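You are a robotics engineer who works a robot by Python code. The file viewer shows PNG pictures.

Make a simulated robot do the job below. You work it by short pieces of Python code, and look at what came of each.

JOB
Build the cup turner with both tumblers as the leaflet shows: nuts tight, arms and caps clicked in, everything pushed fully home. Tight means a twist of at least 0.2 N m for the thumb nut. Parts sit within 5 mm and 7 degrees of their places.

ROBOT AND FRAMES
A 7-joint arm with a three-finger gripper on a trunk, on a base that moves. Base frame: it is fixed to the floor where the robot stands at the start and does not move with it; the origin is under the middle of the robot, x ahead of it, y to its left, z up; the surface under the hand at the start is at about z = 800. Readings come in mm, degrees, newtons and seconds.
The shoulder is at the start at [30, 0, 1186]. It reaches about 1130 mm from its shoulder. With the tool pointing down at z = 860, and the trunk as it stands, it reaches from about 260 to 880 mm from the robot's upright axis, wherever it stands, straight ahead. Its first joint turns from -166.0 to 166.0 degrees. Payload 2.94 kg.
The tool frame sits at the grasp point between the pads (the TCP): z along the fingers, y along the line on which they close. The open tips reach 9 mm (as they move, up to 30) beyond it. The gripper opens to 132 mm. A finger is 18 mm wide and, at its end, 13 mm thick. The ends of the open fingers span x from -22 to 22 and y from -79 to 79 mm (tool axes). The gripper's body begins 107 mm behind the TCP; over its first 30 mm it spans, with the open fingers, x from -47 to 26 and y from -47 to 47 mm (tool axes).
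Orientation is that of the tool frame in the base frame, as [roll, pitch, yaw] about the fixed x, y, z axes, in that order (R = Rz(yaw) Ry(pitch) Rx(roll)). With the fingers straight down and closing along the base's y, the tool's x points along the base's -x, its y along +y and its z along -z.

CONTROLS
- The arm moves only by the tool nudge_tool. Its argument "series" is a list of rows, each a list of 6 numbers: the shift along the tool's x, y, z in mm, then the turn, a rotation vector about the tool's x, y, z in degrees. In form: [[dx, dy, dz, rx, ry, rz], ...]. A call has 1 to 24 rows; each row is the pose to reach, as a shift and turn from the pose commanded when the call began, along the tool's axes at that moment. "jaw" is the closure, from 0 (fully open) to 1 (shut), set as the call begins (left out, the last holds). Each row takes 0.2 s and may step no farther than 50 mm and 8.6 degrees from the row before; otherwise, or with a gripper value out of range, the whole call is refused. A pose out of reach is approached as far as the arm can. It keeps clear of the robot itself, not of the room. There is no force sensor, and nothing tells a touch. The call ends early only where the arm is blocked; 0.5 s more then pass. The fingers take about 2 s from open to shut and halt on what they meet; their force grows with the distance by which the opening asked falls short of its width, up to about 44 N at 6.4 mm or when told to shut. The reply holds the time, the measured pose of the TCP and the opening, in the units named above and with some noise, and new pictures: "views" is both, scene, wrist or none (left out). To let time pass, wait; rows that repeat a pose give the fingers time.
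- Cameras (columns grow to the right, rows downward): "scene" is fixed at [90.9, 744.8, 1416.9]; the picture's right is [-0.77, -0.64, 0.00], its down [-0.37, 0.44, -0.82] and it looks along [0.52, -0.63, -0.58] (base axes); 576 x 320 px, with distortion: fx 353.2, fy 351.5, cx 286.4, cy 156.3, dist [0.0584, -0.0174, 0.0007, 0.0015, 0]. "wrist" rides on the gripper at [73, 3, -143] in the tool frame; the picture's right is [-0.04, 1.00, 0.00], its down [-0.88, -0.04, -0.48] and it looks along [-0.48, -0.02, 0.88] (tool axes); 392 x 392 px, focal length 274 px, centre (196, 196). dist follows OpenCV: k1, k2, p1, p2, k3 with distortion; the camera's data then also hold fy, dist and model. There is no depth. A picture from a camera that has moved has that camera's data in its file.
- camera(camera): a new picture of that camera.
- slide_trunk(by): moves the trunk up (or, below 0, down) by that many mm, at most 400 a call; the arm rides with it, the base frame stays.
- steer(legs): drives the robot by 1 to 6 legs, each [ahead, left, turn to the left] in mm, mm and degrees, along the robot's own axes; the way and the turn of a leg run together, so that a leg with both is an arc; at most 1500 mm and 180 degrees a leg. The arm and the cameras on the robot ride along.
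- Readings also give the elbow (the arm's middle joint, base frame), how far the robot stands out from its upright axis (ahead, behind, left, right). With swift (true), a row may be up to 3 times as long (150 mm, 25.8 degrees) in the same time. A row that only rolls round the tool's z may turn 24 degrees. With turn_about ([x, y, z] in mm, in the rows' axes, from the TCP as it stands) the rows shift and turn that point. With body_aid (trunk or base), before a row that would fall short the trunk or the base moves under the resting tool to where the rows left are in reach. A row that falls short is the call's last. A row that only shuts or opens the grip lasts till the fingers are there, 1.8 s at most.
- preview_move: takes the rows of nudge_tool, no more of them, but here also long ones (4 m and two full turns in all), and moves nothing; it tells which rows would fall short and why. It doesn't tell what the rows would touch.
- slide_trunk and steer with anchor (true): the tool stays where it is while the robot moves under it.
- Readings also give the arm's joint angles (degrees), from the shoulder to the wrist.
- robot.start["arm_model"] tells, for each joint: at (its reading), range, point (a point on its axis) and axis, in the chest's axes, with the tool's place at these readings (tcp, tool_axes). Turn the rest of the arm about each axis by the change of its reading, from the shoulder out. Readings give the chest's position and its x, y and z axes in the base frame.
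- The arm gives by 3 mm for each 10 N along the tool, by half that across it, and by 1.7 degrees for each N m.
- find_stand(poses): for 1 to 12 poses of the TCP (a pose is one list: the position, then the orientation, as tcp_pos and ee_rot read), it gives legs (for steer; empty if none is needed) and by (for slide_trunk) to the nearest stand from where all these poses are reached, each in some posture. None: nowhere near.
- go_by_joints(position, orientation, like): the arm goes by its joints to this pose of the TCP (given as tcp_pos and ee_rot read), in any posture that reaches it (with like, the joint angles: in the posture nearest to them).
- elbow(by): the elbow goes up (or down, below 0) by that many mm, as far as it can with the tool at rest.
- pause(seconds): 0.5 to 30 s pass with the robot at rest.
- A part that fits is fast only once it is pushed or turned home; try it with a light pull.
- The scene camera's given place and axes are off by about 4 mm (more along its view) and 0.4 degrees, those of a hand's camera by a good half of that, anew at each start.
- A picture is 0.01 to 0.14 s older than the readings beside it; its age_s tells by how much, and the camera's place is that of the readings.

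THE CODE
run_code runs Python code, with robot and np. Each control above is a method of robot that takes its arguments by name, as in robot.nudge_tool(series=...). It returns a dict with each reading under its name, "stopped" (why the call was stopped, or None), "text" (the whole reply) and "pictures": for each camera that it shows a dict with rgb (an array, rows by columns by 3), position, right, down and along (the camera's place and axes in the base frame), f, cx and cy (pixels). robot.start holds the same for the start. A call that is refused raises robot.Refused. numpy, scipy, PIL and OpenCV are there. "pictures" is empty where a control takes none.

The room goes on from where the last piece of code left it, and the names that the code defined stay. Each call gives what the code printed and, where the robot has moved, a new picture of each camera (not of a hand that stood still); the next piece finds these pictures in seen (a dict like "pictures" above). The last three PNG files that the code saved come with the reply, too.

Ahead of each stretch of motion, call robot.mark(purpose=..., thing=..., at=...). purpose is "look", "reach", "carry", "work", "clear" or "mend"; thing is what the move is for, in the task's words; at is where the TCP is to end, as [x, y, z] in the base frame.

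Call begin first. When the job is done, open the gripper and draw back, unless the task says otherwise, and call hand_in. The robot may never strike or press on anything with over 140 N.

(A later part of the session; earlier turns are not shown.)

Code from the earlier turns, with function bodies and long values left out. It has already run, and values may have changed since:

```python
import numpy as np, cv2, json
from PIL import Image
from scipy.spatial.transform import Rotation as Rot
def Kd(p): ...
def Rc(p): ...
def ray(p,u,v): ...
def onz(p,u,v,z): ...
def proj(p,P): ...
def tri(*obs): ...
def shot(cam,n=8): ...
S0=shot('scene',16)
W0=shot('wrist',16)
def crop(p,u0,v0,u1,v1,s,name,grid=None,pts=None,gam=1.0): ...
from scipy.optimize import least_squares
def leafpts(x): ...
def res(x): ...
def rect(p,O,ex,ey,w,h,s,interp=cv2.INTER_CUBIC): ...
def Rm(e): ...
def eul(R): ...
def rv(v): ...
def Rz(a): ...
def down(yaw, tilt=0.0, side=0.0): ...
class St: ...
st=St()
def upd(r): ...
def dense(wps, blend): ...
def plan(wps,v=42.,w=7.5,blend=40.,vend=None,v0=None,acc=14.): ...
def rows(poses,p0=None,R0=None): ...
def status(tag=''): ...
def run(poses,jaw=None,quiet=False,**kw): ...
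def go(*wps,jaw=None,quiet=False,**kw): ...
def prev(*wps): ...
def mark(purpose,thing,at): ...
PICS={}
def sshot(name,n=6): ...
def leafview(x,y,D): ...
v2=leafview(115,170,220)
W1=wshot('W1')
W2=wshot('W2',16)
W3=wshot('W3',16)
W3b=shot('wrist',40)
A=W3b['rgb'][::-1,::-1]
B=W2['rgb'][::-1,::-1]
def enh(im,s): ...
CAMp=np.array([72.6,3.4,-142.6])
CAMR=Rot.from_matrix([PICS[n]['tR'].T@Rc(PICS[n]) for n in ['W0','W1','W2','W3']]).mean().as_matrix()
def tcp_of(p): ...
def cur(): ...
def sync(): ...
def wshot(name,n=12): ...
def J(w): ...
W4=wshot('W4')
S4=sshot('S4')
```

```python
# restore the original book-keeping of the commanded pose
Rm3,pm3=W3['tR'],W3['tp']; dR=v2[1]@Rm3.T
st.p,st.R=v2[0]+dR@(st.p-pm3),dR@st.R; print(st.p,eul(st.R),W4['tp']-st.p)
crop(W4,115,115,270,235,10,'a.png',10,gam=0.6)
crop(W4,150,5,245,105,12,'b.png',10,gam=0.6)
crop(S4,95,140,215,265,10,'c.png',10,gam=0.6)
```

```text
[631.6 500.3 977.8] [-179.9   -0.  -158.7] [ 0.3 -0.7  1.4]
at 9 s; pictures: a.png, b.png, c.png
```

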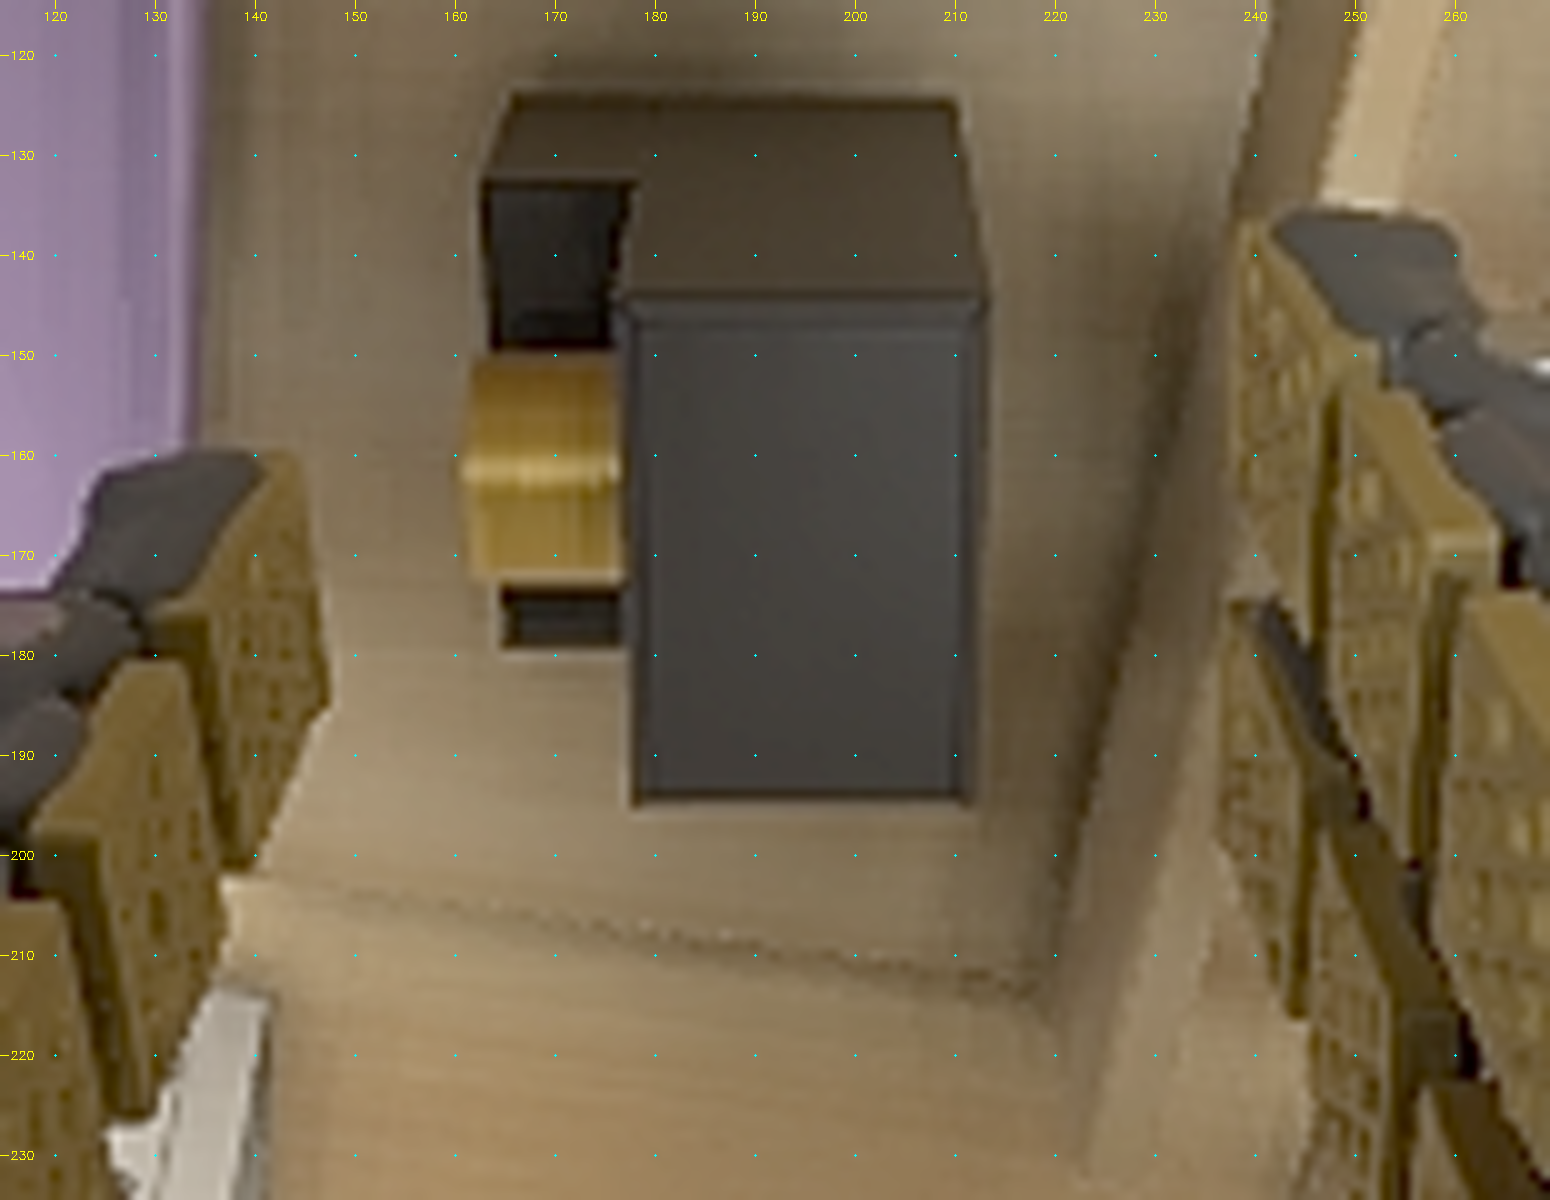

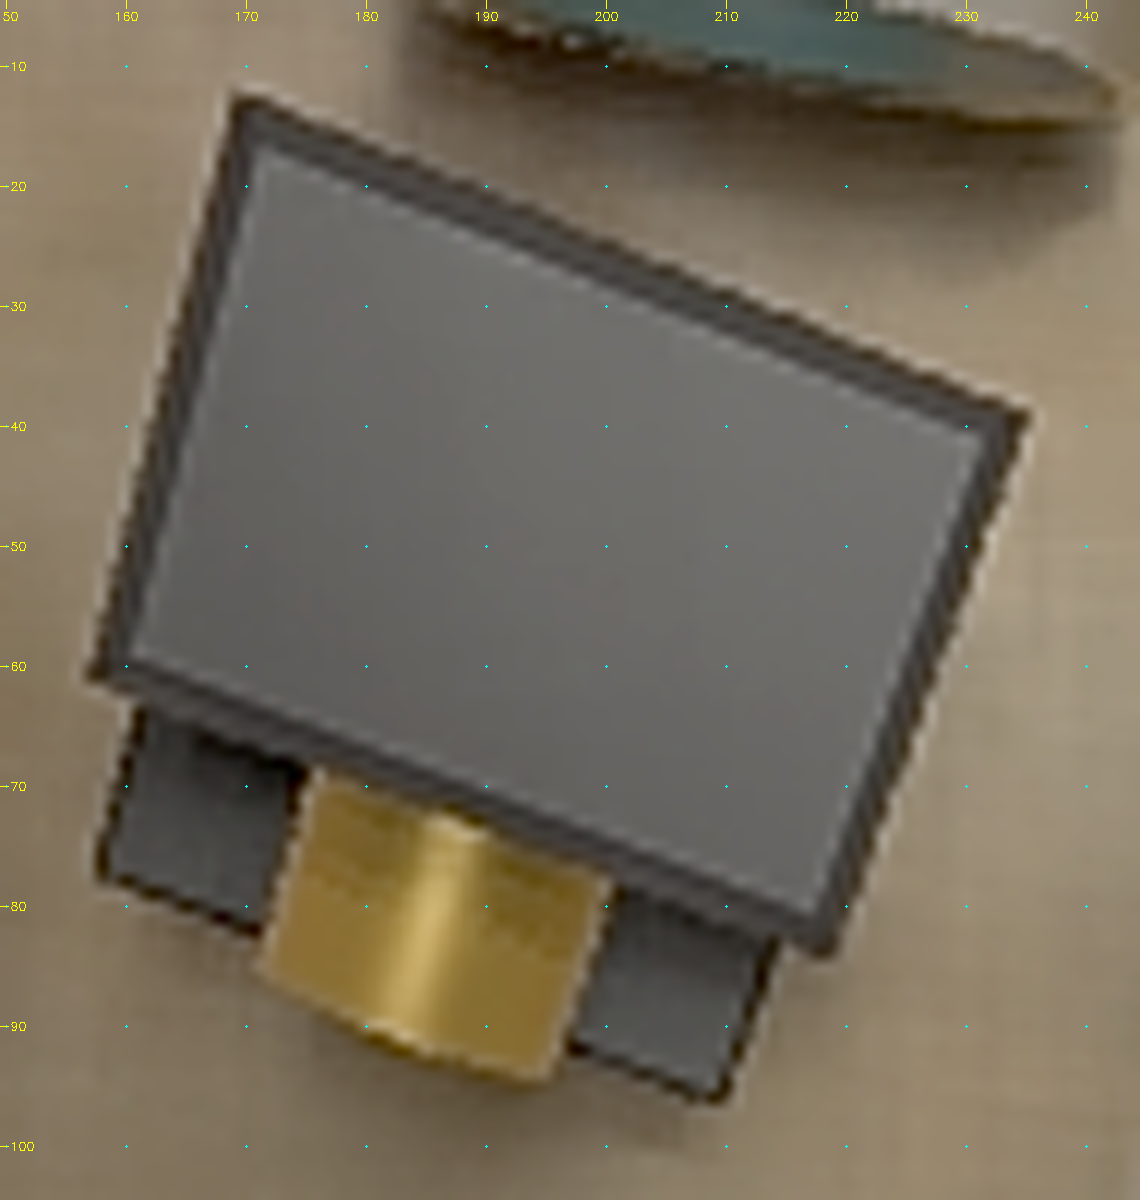

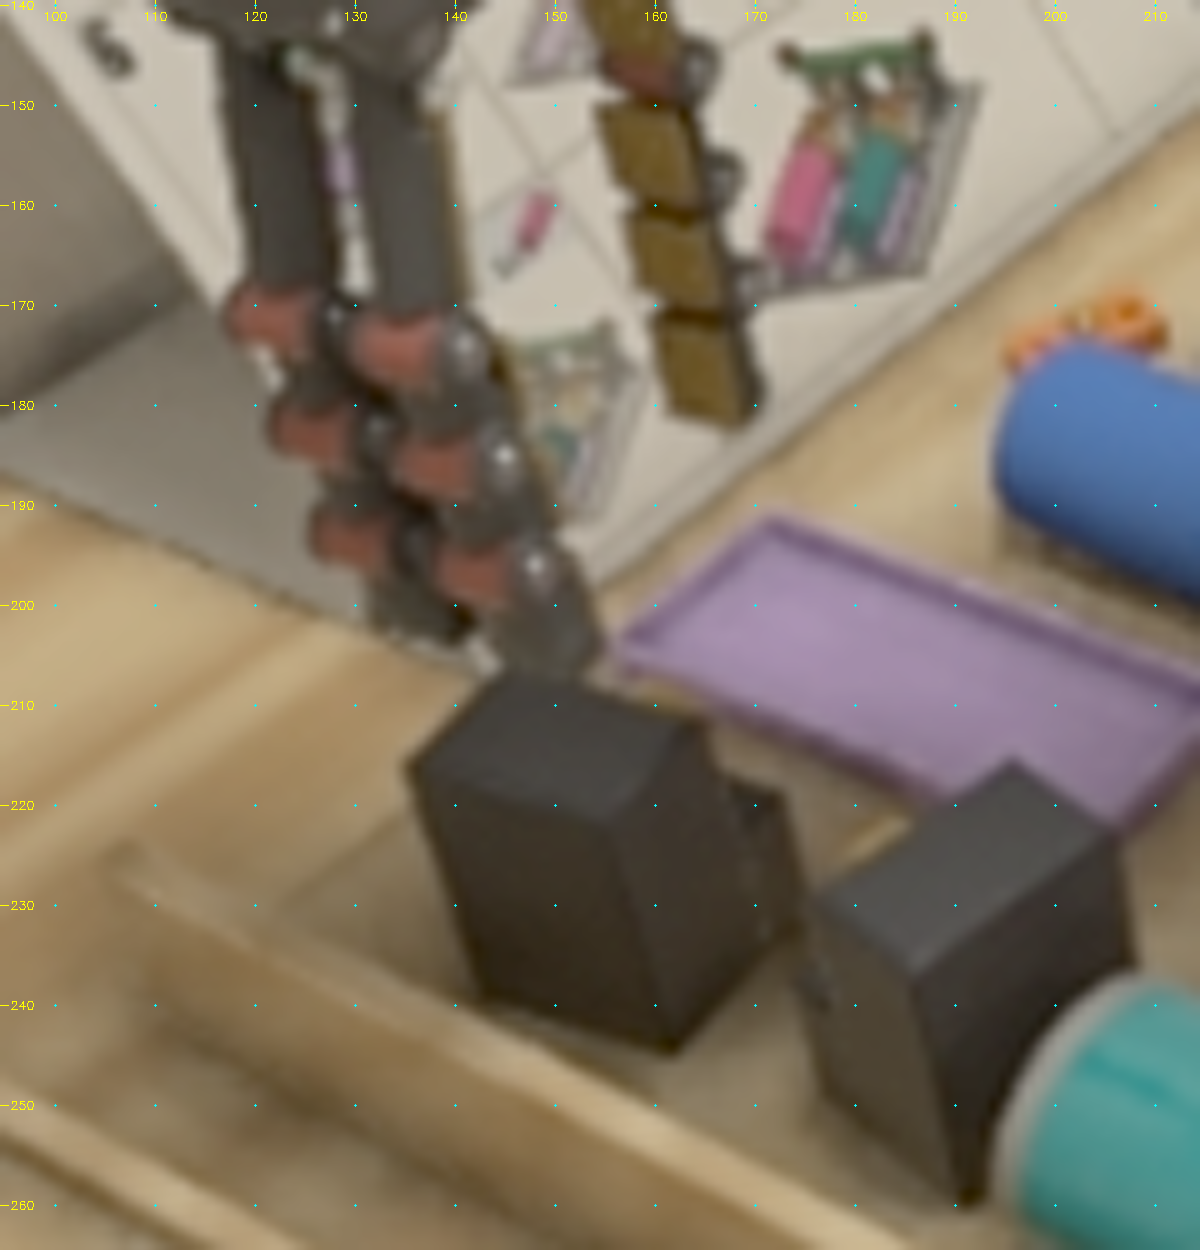

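```python
PAR={}; PRI={}; OBS=[]
def par(n,v,s=None,m=None):
    PAR[n]=float(v)
    if s is not None: PRI[n]=(float(v if m is None else m),s)
for k in 'xyz':
    par('wt'+k,0,2.0); par('wr'+k,0,.3); par('st'+k,0,5); par('sr'+k,0,.4)
def camof(n,q=None):
    q=PAR if q is None else q; p=PICS[n]
    if 'tp' in p:
        tp=p['tp']+np.array([q.get(n+'.'+k,0.) for k in 'xyz'])
        R=p['tR']@rv([q['wrx'],q['wry'],q['wrz']])@CAMR; o=tp+p['tR']@(CAMp+[q['wtx'],q['wty'],q['wtz']])
    else:
        R=rv([q['srx'],q['sry'],q['srz']])@Rc(S0); o=S0['position']+[q['stx'],q['sty'],q['stz']]
    return o,R
def C(n):
    o,R=camof(n); p=dict(PICS[n]); p['position']=o; p['right'],p['down'],p['along']=R.T; return p
def pj(p,o,R,P):
    c=(P-o)@R; x=c[...,0]/c[...,2]; y=c[...,1]/c[...,2]
    if 'dist' in p:
        d=p['dist']; r2=x*x+y*y; k=1+d[0]*r2+d[1]*r2*r2
        x,y=x*k+2*d[2]*x*y+d[3]*(r2+2*x*x),y*k+d[2]*(r2+2*y*y)+2*d[3]*x*y
    return np.stack([p['f']*x+p['cx'],p.get('fy',p['f'])*y+p['cy']],-1)
def ob(pic,f,uv,s=.4,tag=''): OBS.append((pic,f,np.array(uv,float),s,tag))
def solve(free=None,show=1.0,obs=None):
    obs=OBS if obs is None else obs
    names=list(PAR) if free is None else [n for n in PAR if any(n.startswith(f) for f in free)]
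    def rs(x):
        q=dict(PAR); q.update(zip(names,x)); cams={n:camof(n,q) for n in set(o[0] for o in obs)}
        r=[(pj(PICS[n],*cams[n],f(q))-uv)/s for n,f,uv,s,t in obs]
        return np.r_[np.concatenate(r),[(q[n]-PRI[n][0])/PRI[n][1] for n in names if n in PRI]]
    o=least_squares(rs,[PAR[n] for n in names],loss='soft_l1',f_scale=2.)
    PAR.update(zip(names,map(float,o.x))); sd=np.sqrt(np.diag(np.linalg.pinv(o.jac.T@o.jac))); SD.update(zip(names,sd))
    for i,(n,f,uv,s,t) in enumerate(obs):
        e=o.fun[2*i:2*i+2]*s
        if np.linalg.norm(e)>show: print('  res',n,t,uv,e)
    print('rms',np.sqrt(np.mean(o.fun[:2*len(obs)]**2)))
SD={}
def pp(*pre): print('; '.join(f'{n}={v:.2f}±{SD.get(n,0):.2f}' for n,v in PAR.items() if any(n.startswith(p) for p in pre)))
def ev(e,q): return eval(e,{'np':np},q) if isinstance(e,str) else e
_cc={}
def ev(e,q):
    if not isinstance(e,str): return e
    if e not in _cc: _cc[e]=compile(e,'e','eval')
    return eval(_cc[e],{'np':np},q)
def loc(o,a,b,c):
    def f(q):
        t=np.radians(q[o+'_a']); A,B=ev(a,q),ev(b,q)
        return np.array([q[o+'_x']+A*np.cos(t)-B*np.sin(t),q[o+'_y']+A*np.sin(t)+B*np.cos(t),ev(c,q)])
    return f
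def tl(pic,a,b,c): return lambda q: PICS[pic]['tp']+np.array([q.get(pic+'.'+k,0.) for k in 'xyz'])+PICS[pic]['tR']@np.array([ev(a,q),ev(b,q),ev(c,q)])
def obj(o,x,y,a): par(o+'_x',x);par(o+'_y',y);par(o+'_a',a)
def pt(n,X,*L):
    for k,v in zip('xyz',X): par(n+'_'+k,v)
    for pic,uv in L: ob(pic,(lambda q,n=n:np.array([q[n+'_x'],q[n+'_y'],q[n+'_z']])),uv,.5,n)
par('zb',812); 
for n,v in dict(Mdu=33,Mdl=48,Mhw=24,MH=73,Mhs=35).items(): par(n,v)
obj('m1',652,525,-69); obj('m2',548,476,1)
# motor frame: a to the front from the back face, b to its left
for pic,o,L in [('W4','m1',[('Mdl','-Mhw','zb',165.8,123.7),(0,'-Mhw','zb',210.2,124.2),('Mdl','-Mhw','zb+Mhs',162.3,132.4),('Mdu','-Mhw','zb+Mhs',178,132.6),('Mdu','-Mhw','zb+MH',176.3,144),(0,'-Mhw','zb+MH',213.5,144.2),('Mdu','Mhw','zb+MH',177.4,195),(0,'Mhw','zb+MH',211.7,195),('Mdl','Mhw','zb+Mhs',164.5,179.2)]),
 ('W4','m2',[(0,'-Mhw','zb+MH',168.6,12),(0,'Mhw','zb+MH',235.4,38.7),('Mdu','-Mhw','zb+MH',156.6,61.3),('Mdu','Mhw','zb+MH',218.7,84.5),('Mdl','-Mhw','zb+Mhs',157.4,77.7),('Mdl','Mhw','zb+Mhs',209.7,96.7)]),
 ('S0','m1',[(0,'-Mhw','zb+MH',155.5,221.8),(0,'Mhw','zb+MH',135,216.2),(0,'-Mhw','zb',161.7,245.2),('Mdl','-Mhw','zb+Mhs',172.8,218.6),(0,'Mhw','zb',142.5,239.5)]),
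 ('S0','m2',[('Mdu','-Mhw','zb+MH',196,215),(0,'-Mhw','zb+MH',206.5,222),(0,'Mhw','zb+MH',186,236.8),('Mdu','Mhw','zb+MH',176,229.3),(0,'Mhw','zb',191.3,260.8)])]:
    for a,b,c,u,v in L: ob(pic,loc(o,a,b,c),(u,v),.4,o)
# plate frame: origin midway between the studs, a to the back, b to the left
obj('P',713,160,10)
for n,v in dict(zp=822,Pst=95,Psh=100,Pf=-270,Pb=30,Pw=112,Pl=50,Sa0=-36,Sa1=22,Sw=29,Sh=11,Ba0=-80,Ba1=-48,Bw=24,Bh=14,Ta0=-255,Ta1=-100,Tw=33,Th=3).items(): par(n,v)
for pic,L in {'S0':[('Pf','-Pw','zp',350,162),('Pb','-Pw','zp',262,134.5),('Pf','Pw','zp',314,213),('Pb','Pw','zp',215,175.3),(0,'-Pst','zp+Psh',266,111.8),(0,'-Pst','zp',267,139.3),(0,'Pst','zp',227.5,174),(0,'Pst','zp+Psh',224,144.3)],
 'W0':[('Pf','-Pw','zp',253.3,86),('Pb','-Pw','zp',273,259),(0,'-Pst','zp+Psh',301,286.3),(0,'-Pst','zp',281.7,244.8),('Ta0','-Pl-Tw','zp+Th',279.7,85.2),('Ta0','-Pl+Tw','zp+Th',333,73.7),('Ta1','-Pl-Tw','zp+Th',288,191)],
 'W1':[(0,'-Pst','zp',146,173),(0,'-Pst','zp+Psh',131.2,211.5),(0,'Pst','zp',295.6,166),
  ('Ta1','-Pl-Tw','zp+Th',145.8,89),('Ta1','-Pl+Tw','zp+Th',203.2,86.2),('Ta1','Pl-Tw','zp+Th',236.4,84.5),('Ta1','Pl+Tw','zp+Th',295.2,81.5),
  ('Sa0','-Pl-Sw','zp+Sh',154.4,149.2),('Sa0','-Pl+Sw','zp+Sh',203.6,146.7),('Sa1','-Pl-Sw','zp+Sh',159.5,191.7),('Sa1','-Pl+Sw','zp+Sh',204.8,189.2),('Sa0','-Pl+Sw','zp',203.4,143.4),('Sa0','-Pl-Sw','zp',155.5,145.7),
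  ('Sa0','Pl-Sw','zp+Sh',238,145.2),('Sa0','Pl+Sw','zp+Sh',288.4,142.8),('Sa1','Pl-Sw','zp+Sh',237.5,187.8),('Sa1','Pl+Sw','zp+Sh',283.6,185.8),('Sa0','Pl-Sw','zp',237.2,142),('Sa0','Pl+Sw','zp',285.8,139.6),
  ('Ba0','-Pl-Bw','zp+Bh',154.3,107.9),('Ba0','-Pl+Bw','zp+Bh',196.6,105.5),('Ba1','-Pl-Bw','zp+Bh',156.8,132.4),('Ba1','-Pl+Bw','zp+Bh',197.2,130.4),('Ba0','-Pl+Bw','zp',196.5,103.2),
  ('Ba0','Pl-Bw','zp+Bh',245.3,103),('Ba0','Pl+Bw','zp+Bh',288.4,100.7),('Ba1','Pl-Bw','zp+Bh',244.5,128),('Ba1','Pl+Bw','zp+Bh',286.3,126),('Ba0','Pl-Bw','zp',243.4,100.7),('Ba0','Pl+Bw','zp',285.2,98.5)]}.items():
    for a,b,c,u,v in L: ob(pic,loc('P',a,b,c),(u,v),.4,f'P {a} {b}')
par('Fd60',28); par('Fw60',30,1.); par('Fx',9,.5); par('FX',22,.5)
for a,b,u,v in [('Fx','-Fw60',144.3,159.7),('-Fx','-Fw60',147.7,185),('FX','Fw60',238,137),('-FX+2*Fx','Fw60',237,174.5),('-FX','Fw60',236.5,198.5)]: ob('W4',tl('W4',a,b,'Fd60'),(u,v),.7,'fing')
for a,b,u,v in [('Fx','-Fw60',167.7,182.5),('-Fx','-Fw60',161.3,180.5)]: ob('S0',tl('W4',a,b,'Fd60'),(u,v),.7,'fing')
pt('leafLR',[863,59,804],('S0',(239,129.5)),('W0',(268.5,290)),('W1',(139,241.3)))
pt('holeR',[810,24,817],('S0',(257.8,127.5)),('W0',(253.7,276.3)),('W1',(115,216.3)))
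pt('holeL',[772,213,817],('S0',(222.3,159)),('W1',(249.6,206.4)))
solve(); pp('w','s','z','M','m','P','S','B','T','F','hole','leaf')
crop(W0,40,130,392,300,4,'a.png',10,gam=.6)
```

```text
res S0 fing [167.7 182.5] [ 1.1 -0.1]
rms 0.6013795418908373
wtx=-0.25±0.82; wrx=-0.22±0.15; stx=1.22±2.79; srx=0.08±0.14; wty=2.00±0.54; wry=-0.28±0.15; sty=1.30±1.76; sry=0.15±0.17; wtz=0.33±1.90; wrz=-0.12±0.10; stz=2.08±2.88; srz=0.10±0.13; zb=811.93±2.54; Mdu=33.80±0.27; Mdl=49.82±0.35; Mhw=25.89±0.16; MH=71.94±0.87; Mhs=35.28±1.01; m1_x=654.67±0.87; m1_y=527.51±0.41; m1_a=-71.42±0.28; m2_x=548.34±0.87; m2_y=479.25±0.36; m2_a=0.23±0.23; P_x=712.92±1.06; P_y=170.27±0.46; P_a=10.29±0.10; zp=824.13±2.16; Pst=100.02±0.30; Psh=96.80±0.75; Pf=-268.89±0.64; Pb=29.09±0.91; Pw=118.17±0.45; Pl=52.04±0.16; Sa0=-37.07±0.42; Sa1=21.99±0.63; Sw=30.57±0.18; Sh=12.66±0.86; Ba0=-86.96±0.45; Ba1=-58.48±0.53; Bw=24.33±0.17; Bh=15.11±1.07; Ta0=-262.56±0.66; Ta1=-105.73±0.52; Tw=33.06±0.21; Th=3.28±1.09; Fd60=24.45±2.56; Fw60=30.08±0.38; Fx=9.04±0.22; FX=21.87±0.31; leafLR_x=863.22±2.20; leafLR_y=63.61±1.04; leafLR_z=805.13±2.89; holeR_x=810.76±1.90; holeR_y=28.27±1.02; holeR_z=817.55±2.76; holeL_x=767.54±1.62; holeL_y=223.92±0.90; holeL_z=817.19±2.82
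at 9 s; pictures: a.png
```

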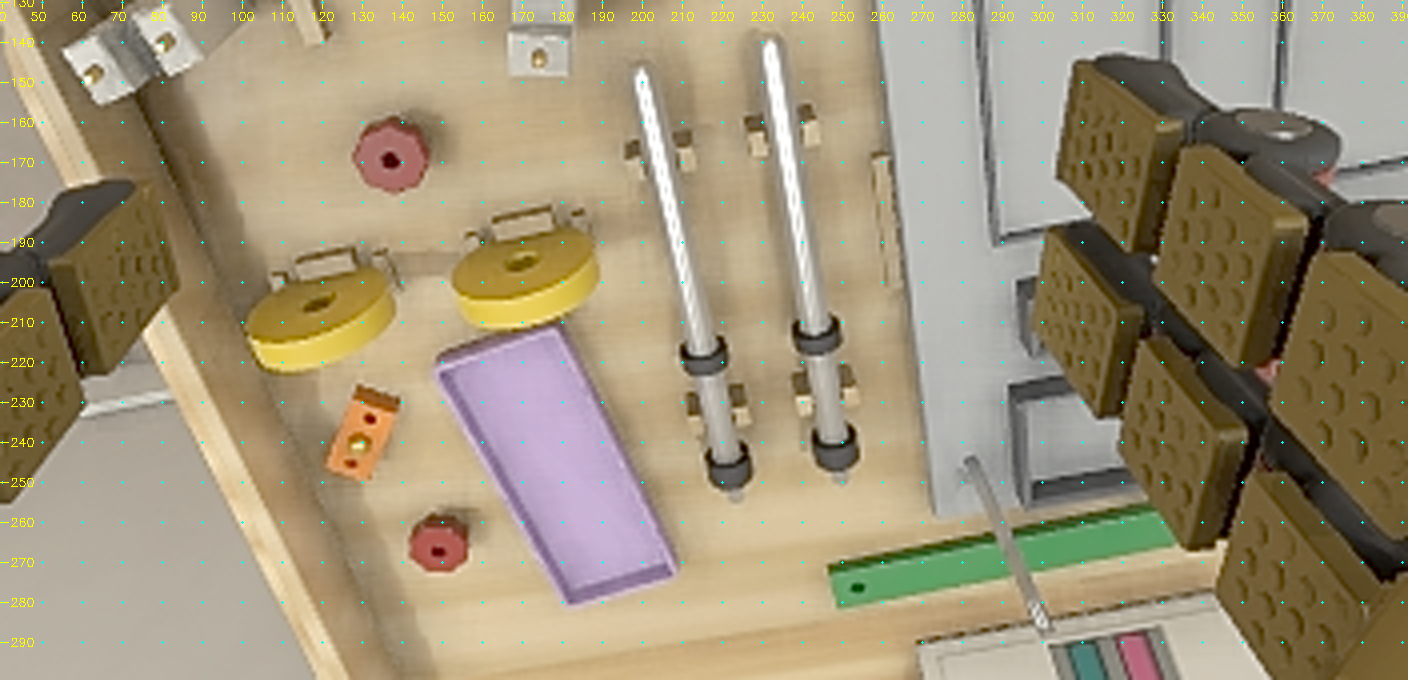

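```python
par('Fd132',8.5,.7); par('Fw132',66,.5)
for a,b,u,v in [('Fx','-Fw132',77,175),('-Fx','-Fw132',84.5,200),('FX','Fw132',308,144.5),('FX-2*Fx','Fw132',304,173),('-FX+2*Fx','Fw132',301,186.5),('-FX','Fw132',297.5,212.5)]: ob('W0',tl('W0',a,b,'Fd132'),(u,v),.8,'fing')
solve(); pp('w','z','M','m','F')
def toloc(o,P):
    t=np.radians(PAR[o+'_a']); d=np.array(P)-[PAR[o+'_x'],PAR[o+'_y'],0]
    return np.array([d[0]*np.cos(t)+d[1]*np.sin(t),-d[0]*np.sin(t)+d[1]*np.cos(t),d[2]])
def L3(o,a,b,c): return loc(o,a,b,c)(PAR)
def onplane(p,u,v,P0,n):
    r=ray(p,u,v); o=p['position']; return o+r*((P0-o)@n)/(r@n)
c=C('W4'); nb=L3('m1',0,1,0)-L3('m1',0,0,0)
X=onplane(c,169,161.1,L3('m1',0,0,0),nb); print('coupling',toloc('m1',X),'r',np.linalg.norm(X-c['position'])*np.arccos(ray(c,169,149.5)@ray(c,169,172.7))/2)
print(toloc('m1',onplane(c,160.5,161.1,L3('m1',0,0,0),nb)))
print('top',PAR['zb']+PAR['MH'], L3('m1',17,0,0))
```

```text
res S0 fing [167.7 182.5] [ 1.1 -0. ]
  res W0 fing [ 84.5 200. ] [0.1 1.2]
  res W0 fing [297.5 212.5] [-0.1 -1.2]
rms 0.615870941890303
wtx=-0.16±0.58; wrx=-0.19±0.15; wty=2.14±0.51; wry=-0.29±0.14; wtz=3.46±1.16; wrz=-0.16±0.09; zb=808.58±1.85; Mdu=33.82±0.26; Mdl=49.87±0.35; Mhw=25.90±0.16; MH=72.02±0.87; Mhs=35.32±1.01; m1_x=654.68±0.69; m1_y=527.58±0.37; m1_a=-71.37±0.28; m2_x=548.30±0.58; m2_y=479.22±0.29; m2_a=0.26±0.23; zp=821.04±1.50; Fd60=27.84±1.03; Fw60=30.15±0.29; Fx=8.86±0.16; FX=21.98±0.25; Fd132=8.17±0.71; Fw132=66.27±0.41
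coupling [ 43.2   0.  856.3] r 11.709206735767955
[ 51.8   0.  856.4]
top 880.6003350863072 [660.1 511.5   0. ]
at 9 s; pictures: none, as the robot has not moved
```

```python
def dtip(w): return 30-80+np.sqrt(80**2-(w/2-11.4)**2)
def up(p,dz): return np.array(p,float)+[0,0,dz]
g=L3('m1',17,0,'zb+MH-10')+[0,0,dtip(34)]; Rg=down(PAR['m1_a']+90)
mark('reach','motor',g)
go((up(g,28),Rg),(g,Rg),blend=25,v=30)
W5=wshot('W5')
def overlay(n,P,name,box=(0,0,392,392),s=3,lines=None,grid=20,gam=.7):
    c=C(n); u0,v0,u1,v1=box; big=crop(c,*box,s,name,grid,proj(c,P) if P is not None and len(P) else None,gam)
    for Lk in (lines or []):
        uv=((proj(c,Lk)-[u0,v0]+.5)*s*16).astype(np.int32); cv2.polylines(big,[uv],False,(255,0,255),1,cv2.LINE_AA,4)
    Image.fromarray(big).save(name)
def rectl(o,a0,a1,b0,b1,z): return np.array([L3(o,a,b,z) for a,b in [(a0,b0),(a1,b0),(a1,b1),(a0,b1),(a0,b0)]])
overlay('W5',None,'a.png',(110,90,290,240),8,[rectl('m1',0,'Mdu','-Mhw','Mhw','zb+MH'),rectl('m1',0,'Mdl','-Mhw','Mhw','zb')],10)
```

```text
t 10.3 tcp [663.2 509.  907.7] err [ 3.1 -2.5  7.3] rot err [-0.44, -0.25, -0.03] open 60.6 J [-38.9, 59.9, 11.2, 45.9, -0.6, 62.6, 20.5] 
W5 settled [663.2 509.4 903.7] err [ 3.1 -2.1  3.3] [-0.27, -0.11, 0.08]
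at 11 s; pictures: scene, wrist, a.png
```

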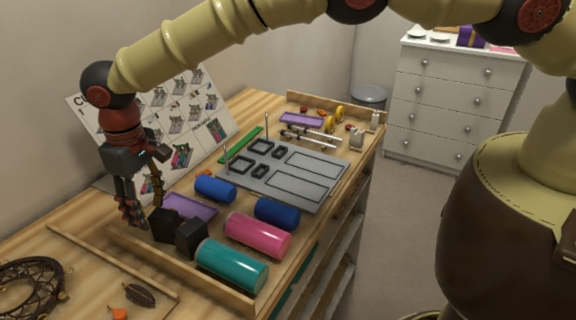

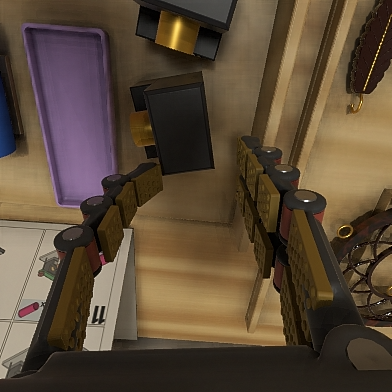

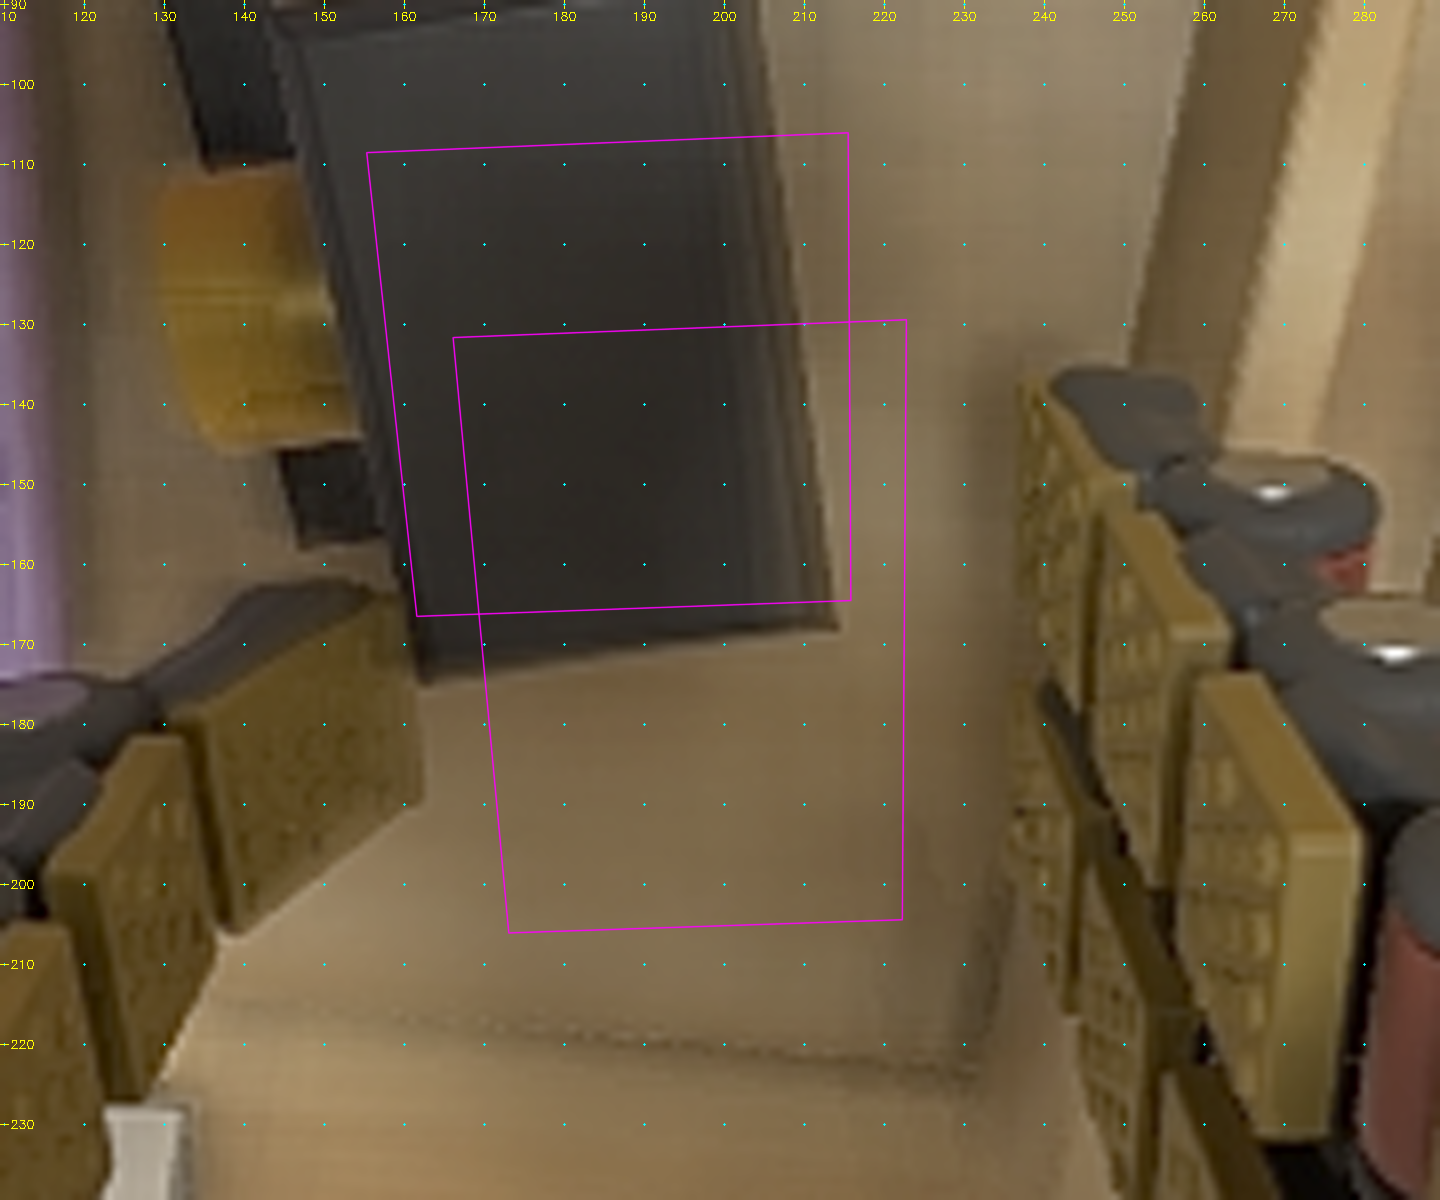

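```python
print(st.last['text'])
W5b=wshot('W5b'); S5=sshot('S5')
tipsT=np.array([W5b['tp']+W5b['tR']@np.array([a,b,27.8]) for a,b in [(9,-30),(-9,-30),(22,30),(-22,30),(22,43),(-22,43)]])
overlay('S5',tipsT,'a.png',(100,160,220,270),12,[rectl('m1',0,'Mdu','-Mhw','Mhw','zb+MH'),rectl('m1',0,'Mdl','-Mhw','Mhw','zb')],10,.55)
overlay('W5b',tipsT,'b.png',(40,0,340,300),5,None,20,.6)
```

```text
time: 10.3
tcp_pos: [663.2, 509.0, 907.7]
ee_rot: [-179.5, 0.1, -161.4]
opening: 60.6
joint angles: [-38.9, 59.9, 11.2, 45.9, -0.6, 62.6, 20.5]
elbow: [353.2, 263.5, 1333.8]
joints allow a turn about the tool's z of: [150.0, -190.0]
trunk travel left (down, up): [-250.0, 290.0]
robot x, y, heading: [-0.2, -3.1, 0.0]
stands out: [724.0, 270.0, 572.0, 270.0]
chest position: [5.1, 3.9, 1184.9]
chest axes: [[1.0, -0.0003, -0.0046], [0.0003, 1.0, -0.0034], [0.0046, 0.0034, 1.0]]
W5b settled [663.2 509.4 903.7] err [ 3.1 -2.1  3.3] [-0.27, -0.11, 0.08]
at 11 s; pictures: a.png, b.png
```

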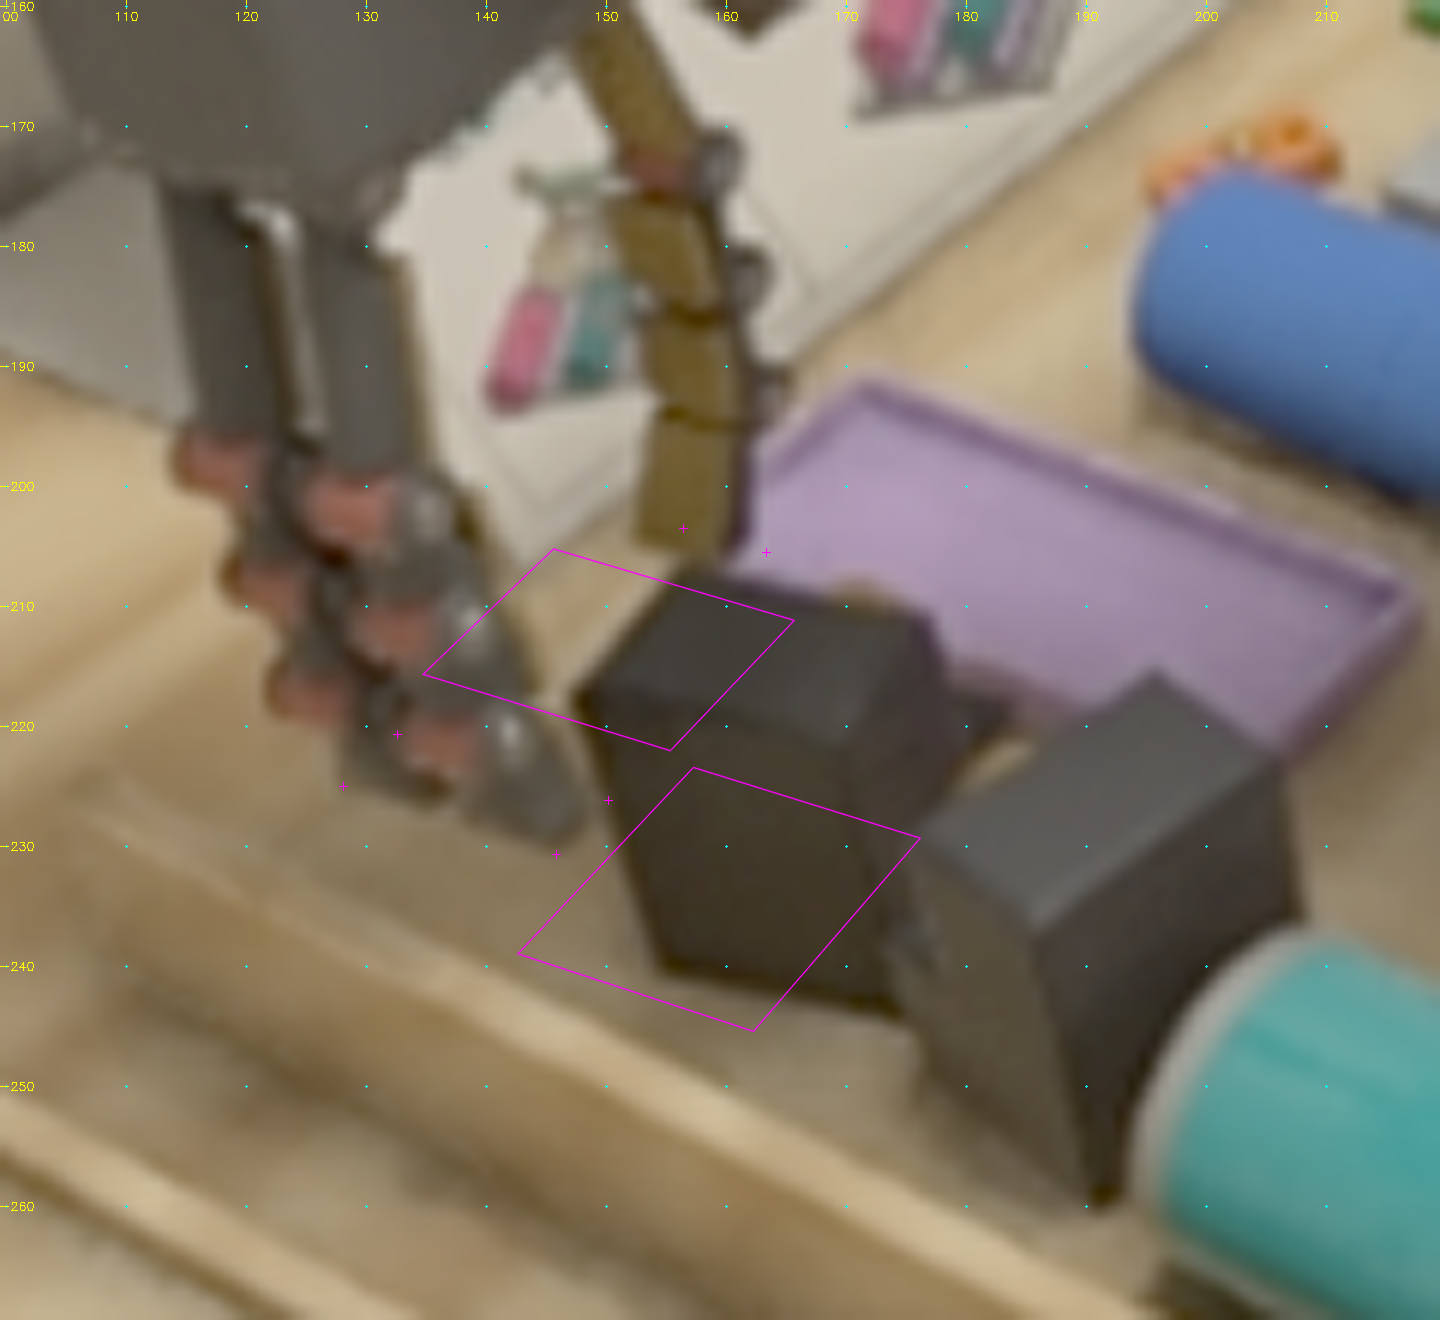

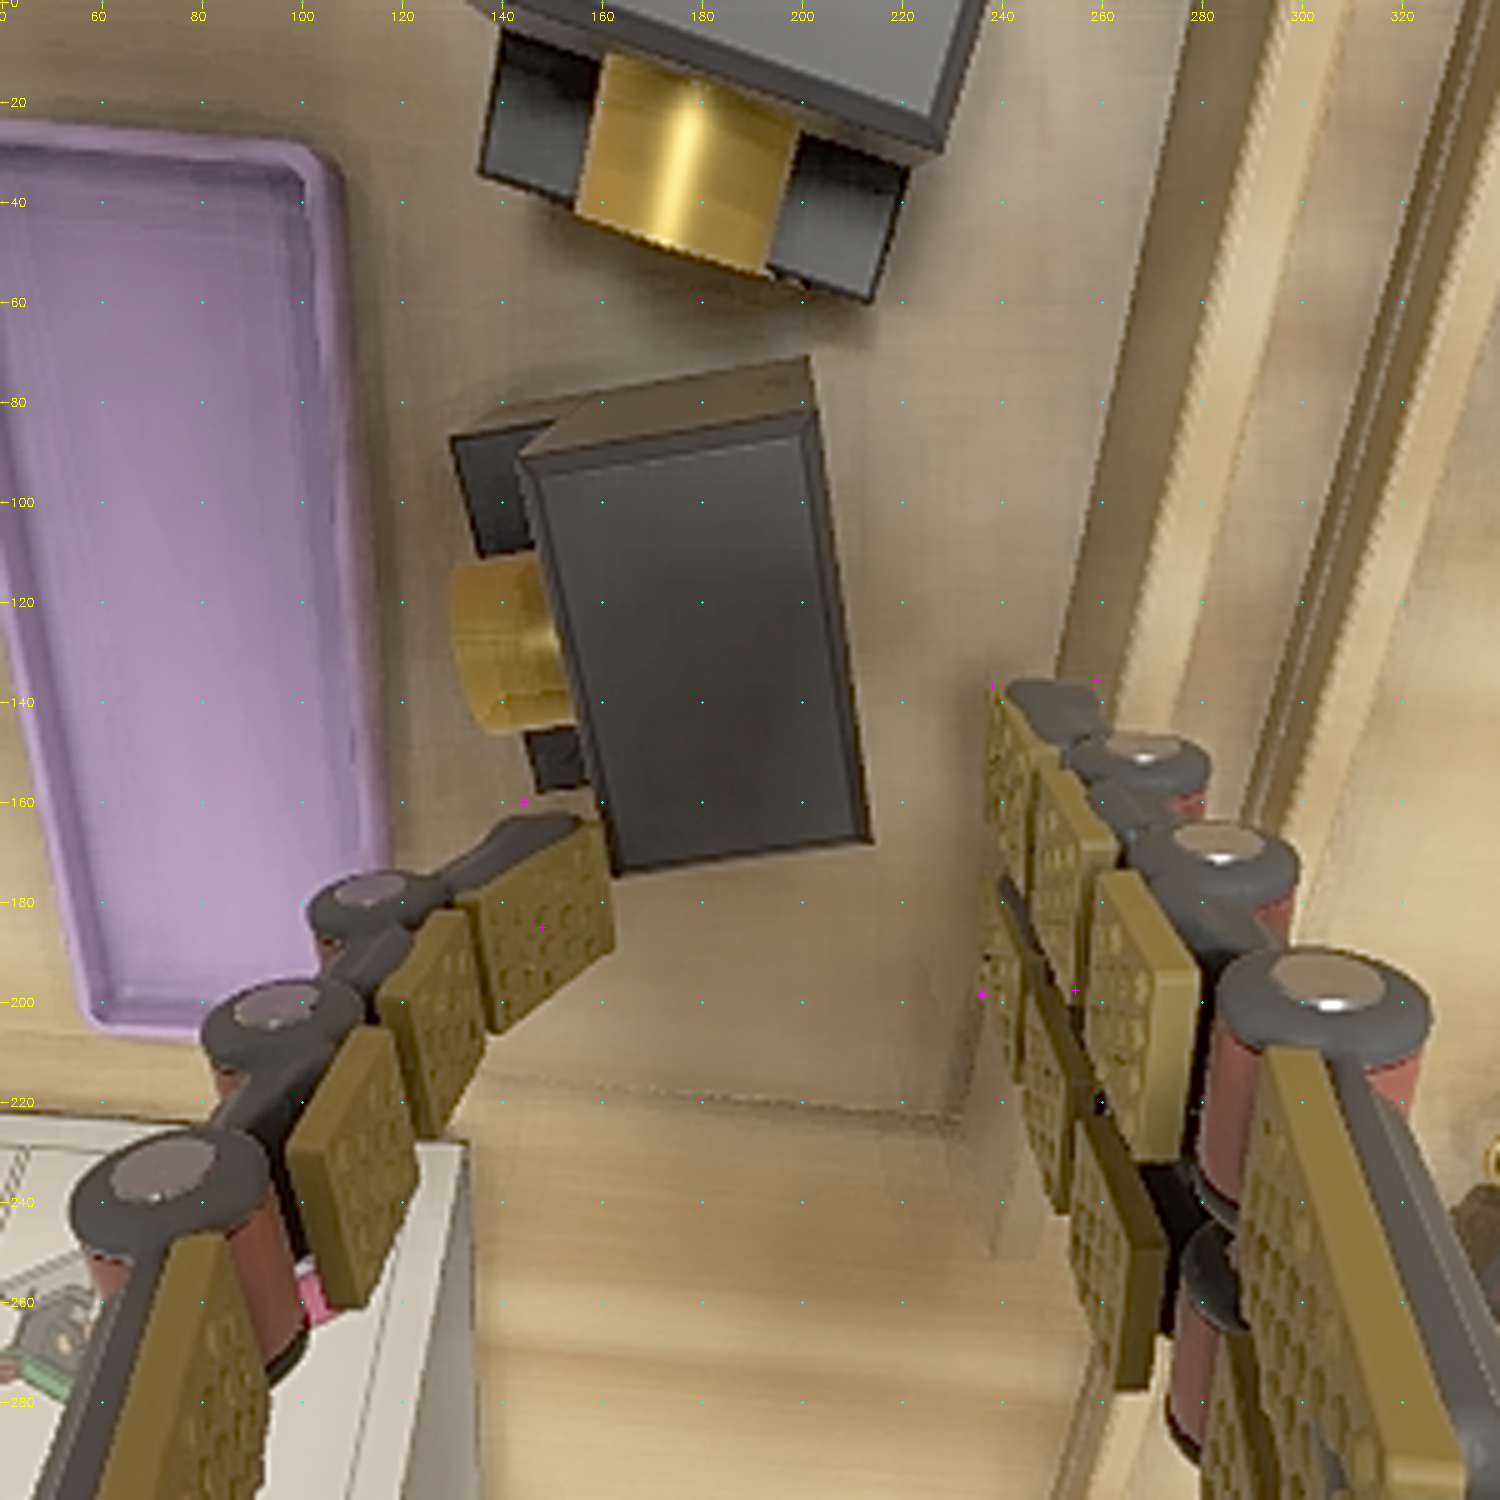

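```python
obj('m1b',632,520,-66)
for pic,o,L in [('W5b','m1b',[('Mdu','-Mhw','zb+MH',143.3,90.5),(0,'-Mhw','zb+MH',203,81.3),(0,'Mhw','zb+MH',214.3,168.2),('Mdu','Mhw','zb+MH',162.3,175.2),(0,'-Mhw','zb',201.3,70.7),('Mdl','-Mhw','zb+Mhs',129.3,87),('Mdl','Mhw','zb+Mhs',147,158.2)]),
 ('W5b','m2',[('Mdu','Mhw','zb+MH',228.3,30),('Mdl','-Mhw','zb+Mhs',135.2,34.3),('Mdl','Mhw','zb+Mhs',213.5,60.3)]),
 ('S5','m1b',[(0,'Mhw','zb+MH',147,217.3),(0,'-Mhw','zb+MH',169.5,221.5),(0,'Mhw','zb',154.5,240.3),('Mdl','-Mhw','zb+Mhs',184,218)])]:
    for a,b,c,u,v in L: ob(pic,loc(o,a,b,c),(u,v),.4,o)
solve(); pp('w','z','M','m','F')
c=C('W5b'); tp,tR=W5b['tp'],W5b['tR']
for uv,x in [((159,164),9),((162.5,189.5),-9),((134,180),9),((139.5,206.3),-9)]:
    X=onplane(c,*uv,tp+tR[:,0]*x,tR[:,0]); print('tool',tR.T@(X-tp),'motor',toloc('m1b',X))
for (u4,v4),(u5,v5) in [((171.2,85.3),(154.3,42)),((195.5,94.5),(193.5,54.2)),((183,91.5),(172.5,49.5))]:
    X,e=tri((C('W4'),u4,v4),(c,u5,v5)); print(toloc('m2',X),e)
nb=L3('m1b',0,1,0)-L3('m1b',0,0,0); print(toloc('m1b',onplane(c,140,128.5,L3('m1b',0,0,0),nb)))
overlay('W5b',None,'a.png',(100,60,240,220),9,[rectl('m1b',0,'Mdu','-Mhw','Mhw','zb+MH'),rectl('m1b',0,'Mdl','-Mhw','Mhw','zb')],10,.5)
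```

```text
res W0 fing [ 84.5 200. ] [0.  1.4]
  res W0 fing [297.5 212.5] [-0.  -1.2]
rms 0.625085928463617
wtx=-0.59±0.52; wrx=-0.32±0.10; wty=1.78±0.36; wry=-0.17±0.10; wtz=3.53±1.14; wrz=-0.15±0.08; zb=810.23±1.60; Mdu=33.49±0.19; Mdl=49.31±0.23; Mhw=25.74±0.12; MH=71.84±0.76; Mhs=35.22±0.82; m1_x=653.88±0.55; m1_y=527.30±0.30; m1_a=-71.42±0.27; m2_x=548.20±0.53; m2_y=479.39±0.26; m2_a=0.16±0.19; zp=821.16±1.46; Fd60=27.84±1.03; Fw60=30.13±0.29; Fx=8.85±0.16; FX=21.94±0.25; Fd132=8.16±0.71; Fw132=66.18±0.40; m1b_x=631.25±0.48; m1b_y=511.12±0.22; m1b_a=-65.22±0.19
tool [  9.  -19.6  20.1] motor [ 33.6  17.3 883.8]
tool [ -9.  -19.3  20.4] motor [ 35.2  35.2 883.4]
tool [  9.  -30.9  -2.1] motor [ 44.7  16.1 906. ]
tool [ -9.  -30.7  -0.2] motor [ 46.5  34.  904.1]
[ 49.3 -11.  863.2] [array([-0.2,  0.1]), array([ 0.2, -0.1])]
[ 49.2  11.7 864.5] [array([ 0.4, -0. ]), array([-0.6,  0.1])]
[ 50.    0.2 869. ] [array([-0.1,  0. ]), array([ 0.1, -0.1])]
[ 46.2  -0.  857.6]
at 11 s; pictures: a.png
```

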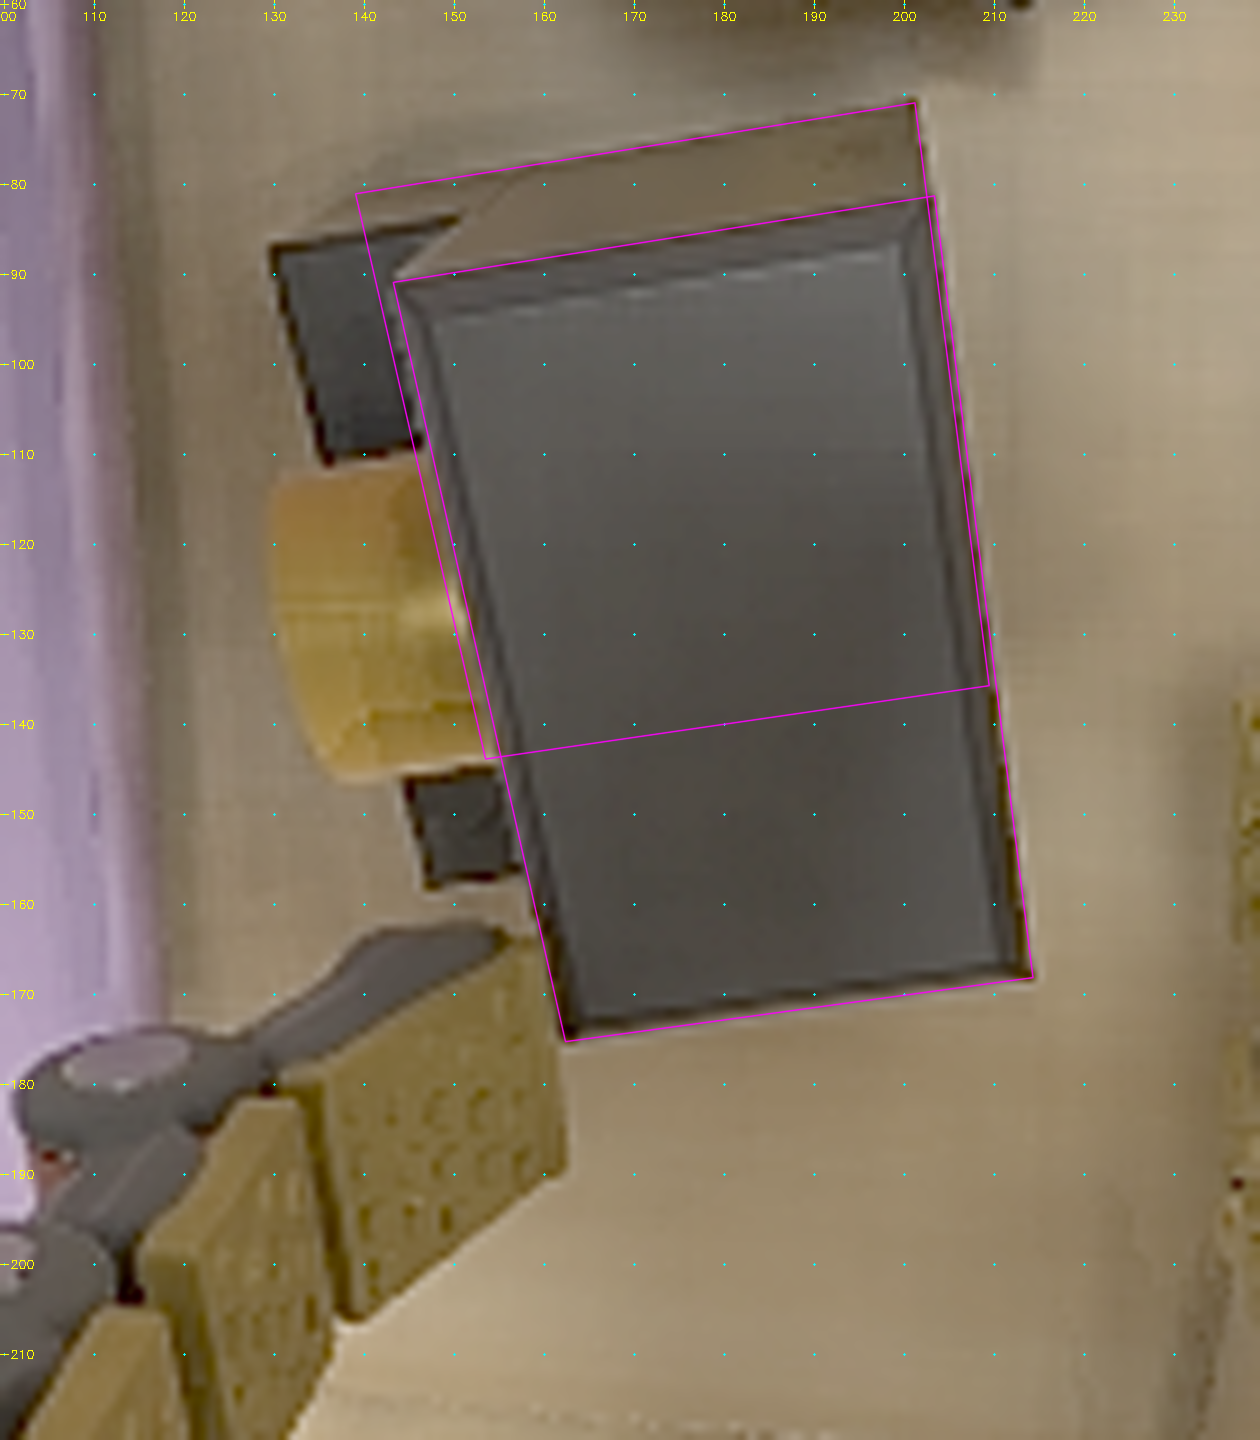

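```python
_p,_R=st.p.copy(),st.R.copy(); st.p,st.R=np.array([631.6,500.3,977.8]),down(21.3)
print([np.round(p,1).tolist() for p,R in plan([(up(g,28),Rg),(g,Rg)],blend=25,v=30)]); st.p,st.R=_p,_R
g=L3('m1b',17,0,'zb+MH-9')+[0,0,dtip(34)]; Rg=down(PAR['m1b_a']+90)
mark('mend','motor',up(g,20))
go((up(st.p,24),st.R),(up(g,20),Rg),blend=8,v=10,acc=5)
W6=wshot('W6')
overlay('W6',None,'a.png',(100,70,290,240),8,[rectl('m1b',0,'Mdu','-Mhw','Mhw','zb+MH'),rectl('m1b',0,'Mdl','-Mhw','Mhw','zb')],10,.5)
```

```text
[[637.1, 502.5, 968.2], [647.3, 506.4, 950.7], [657.5, 510.5, 928.8], [660.1, 511.5, 910.0], [660.1, 511.5, 900.4]]
 t 12.0 tcp [638.9 493.6 923.9] err [ 0.5 -2.1  1. ] rot err [-0.01, -0.22, -0.08] open 59.7 J [-39.0, 52.0, 14.8, 54.0, -0.1, 58.6, 14.4] 
W6 settled [639.6 495.1 922.4] err [ 1.2 -0.6 -0.5] [0.11, -0.2, -0.18]
at 12 s; pictures: scene, wrist, a.png
```

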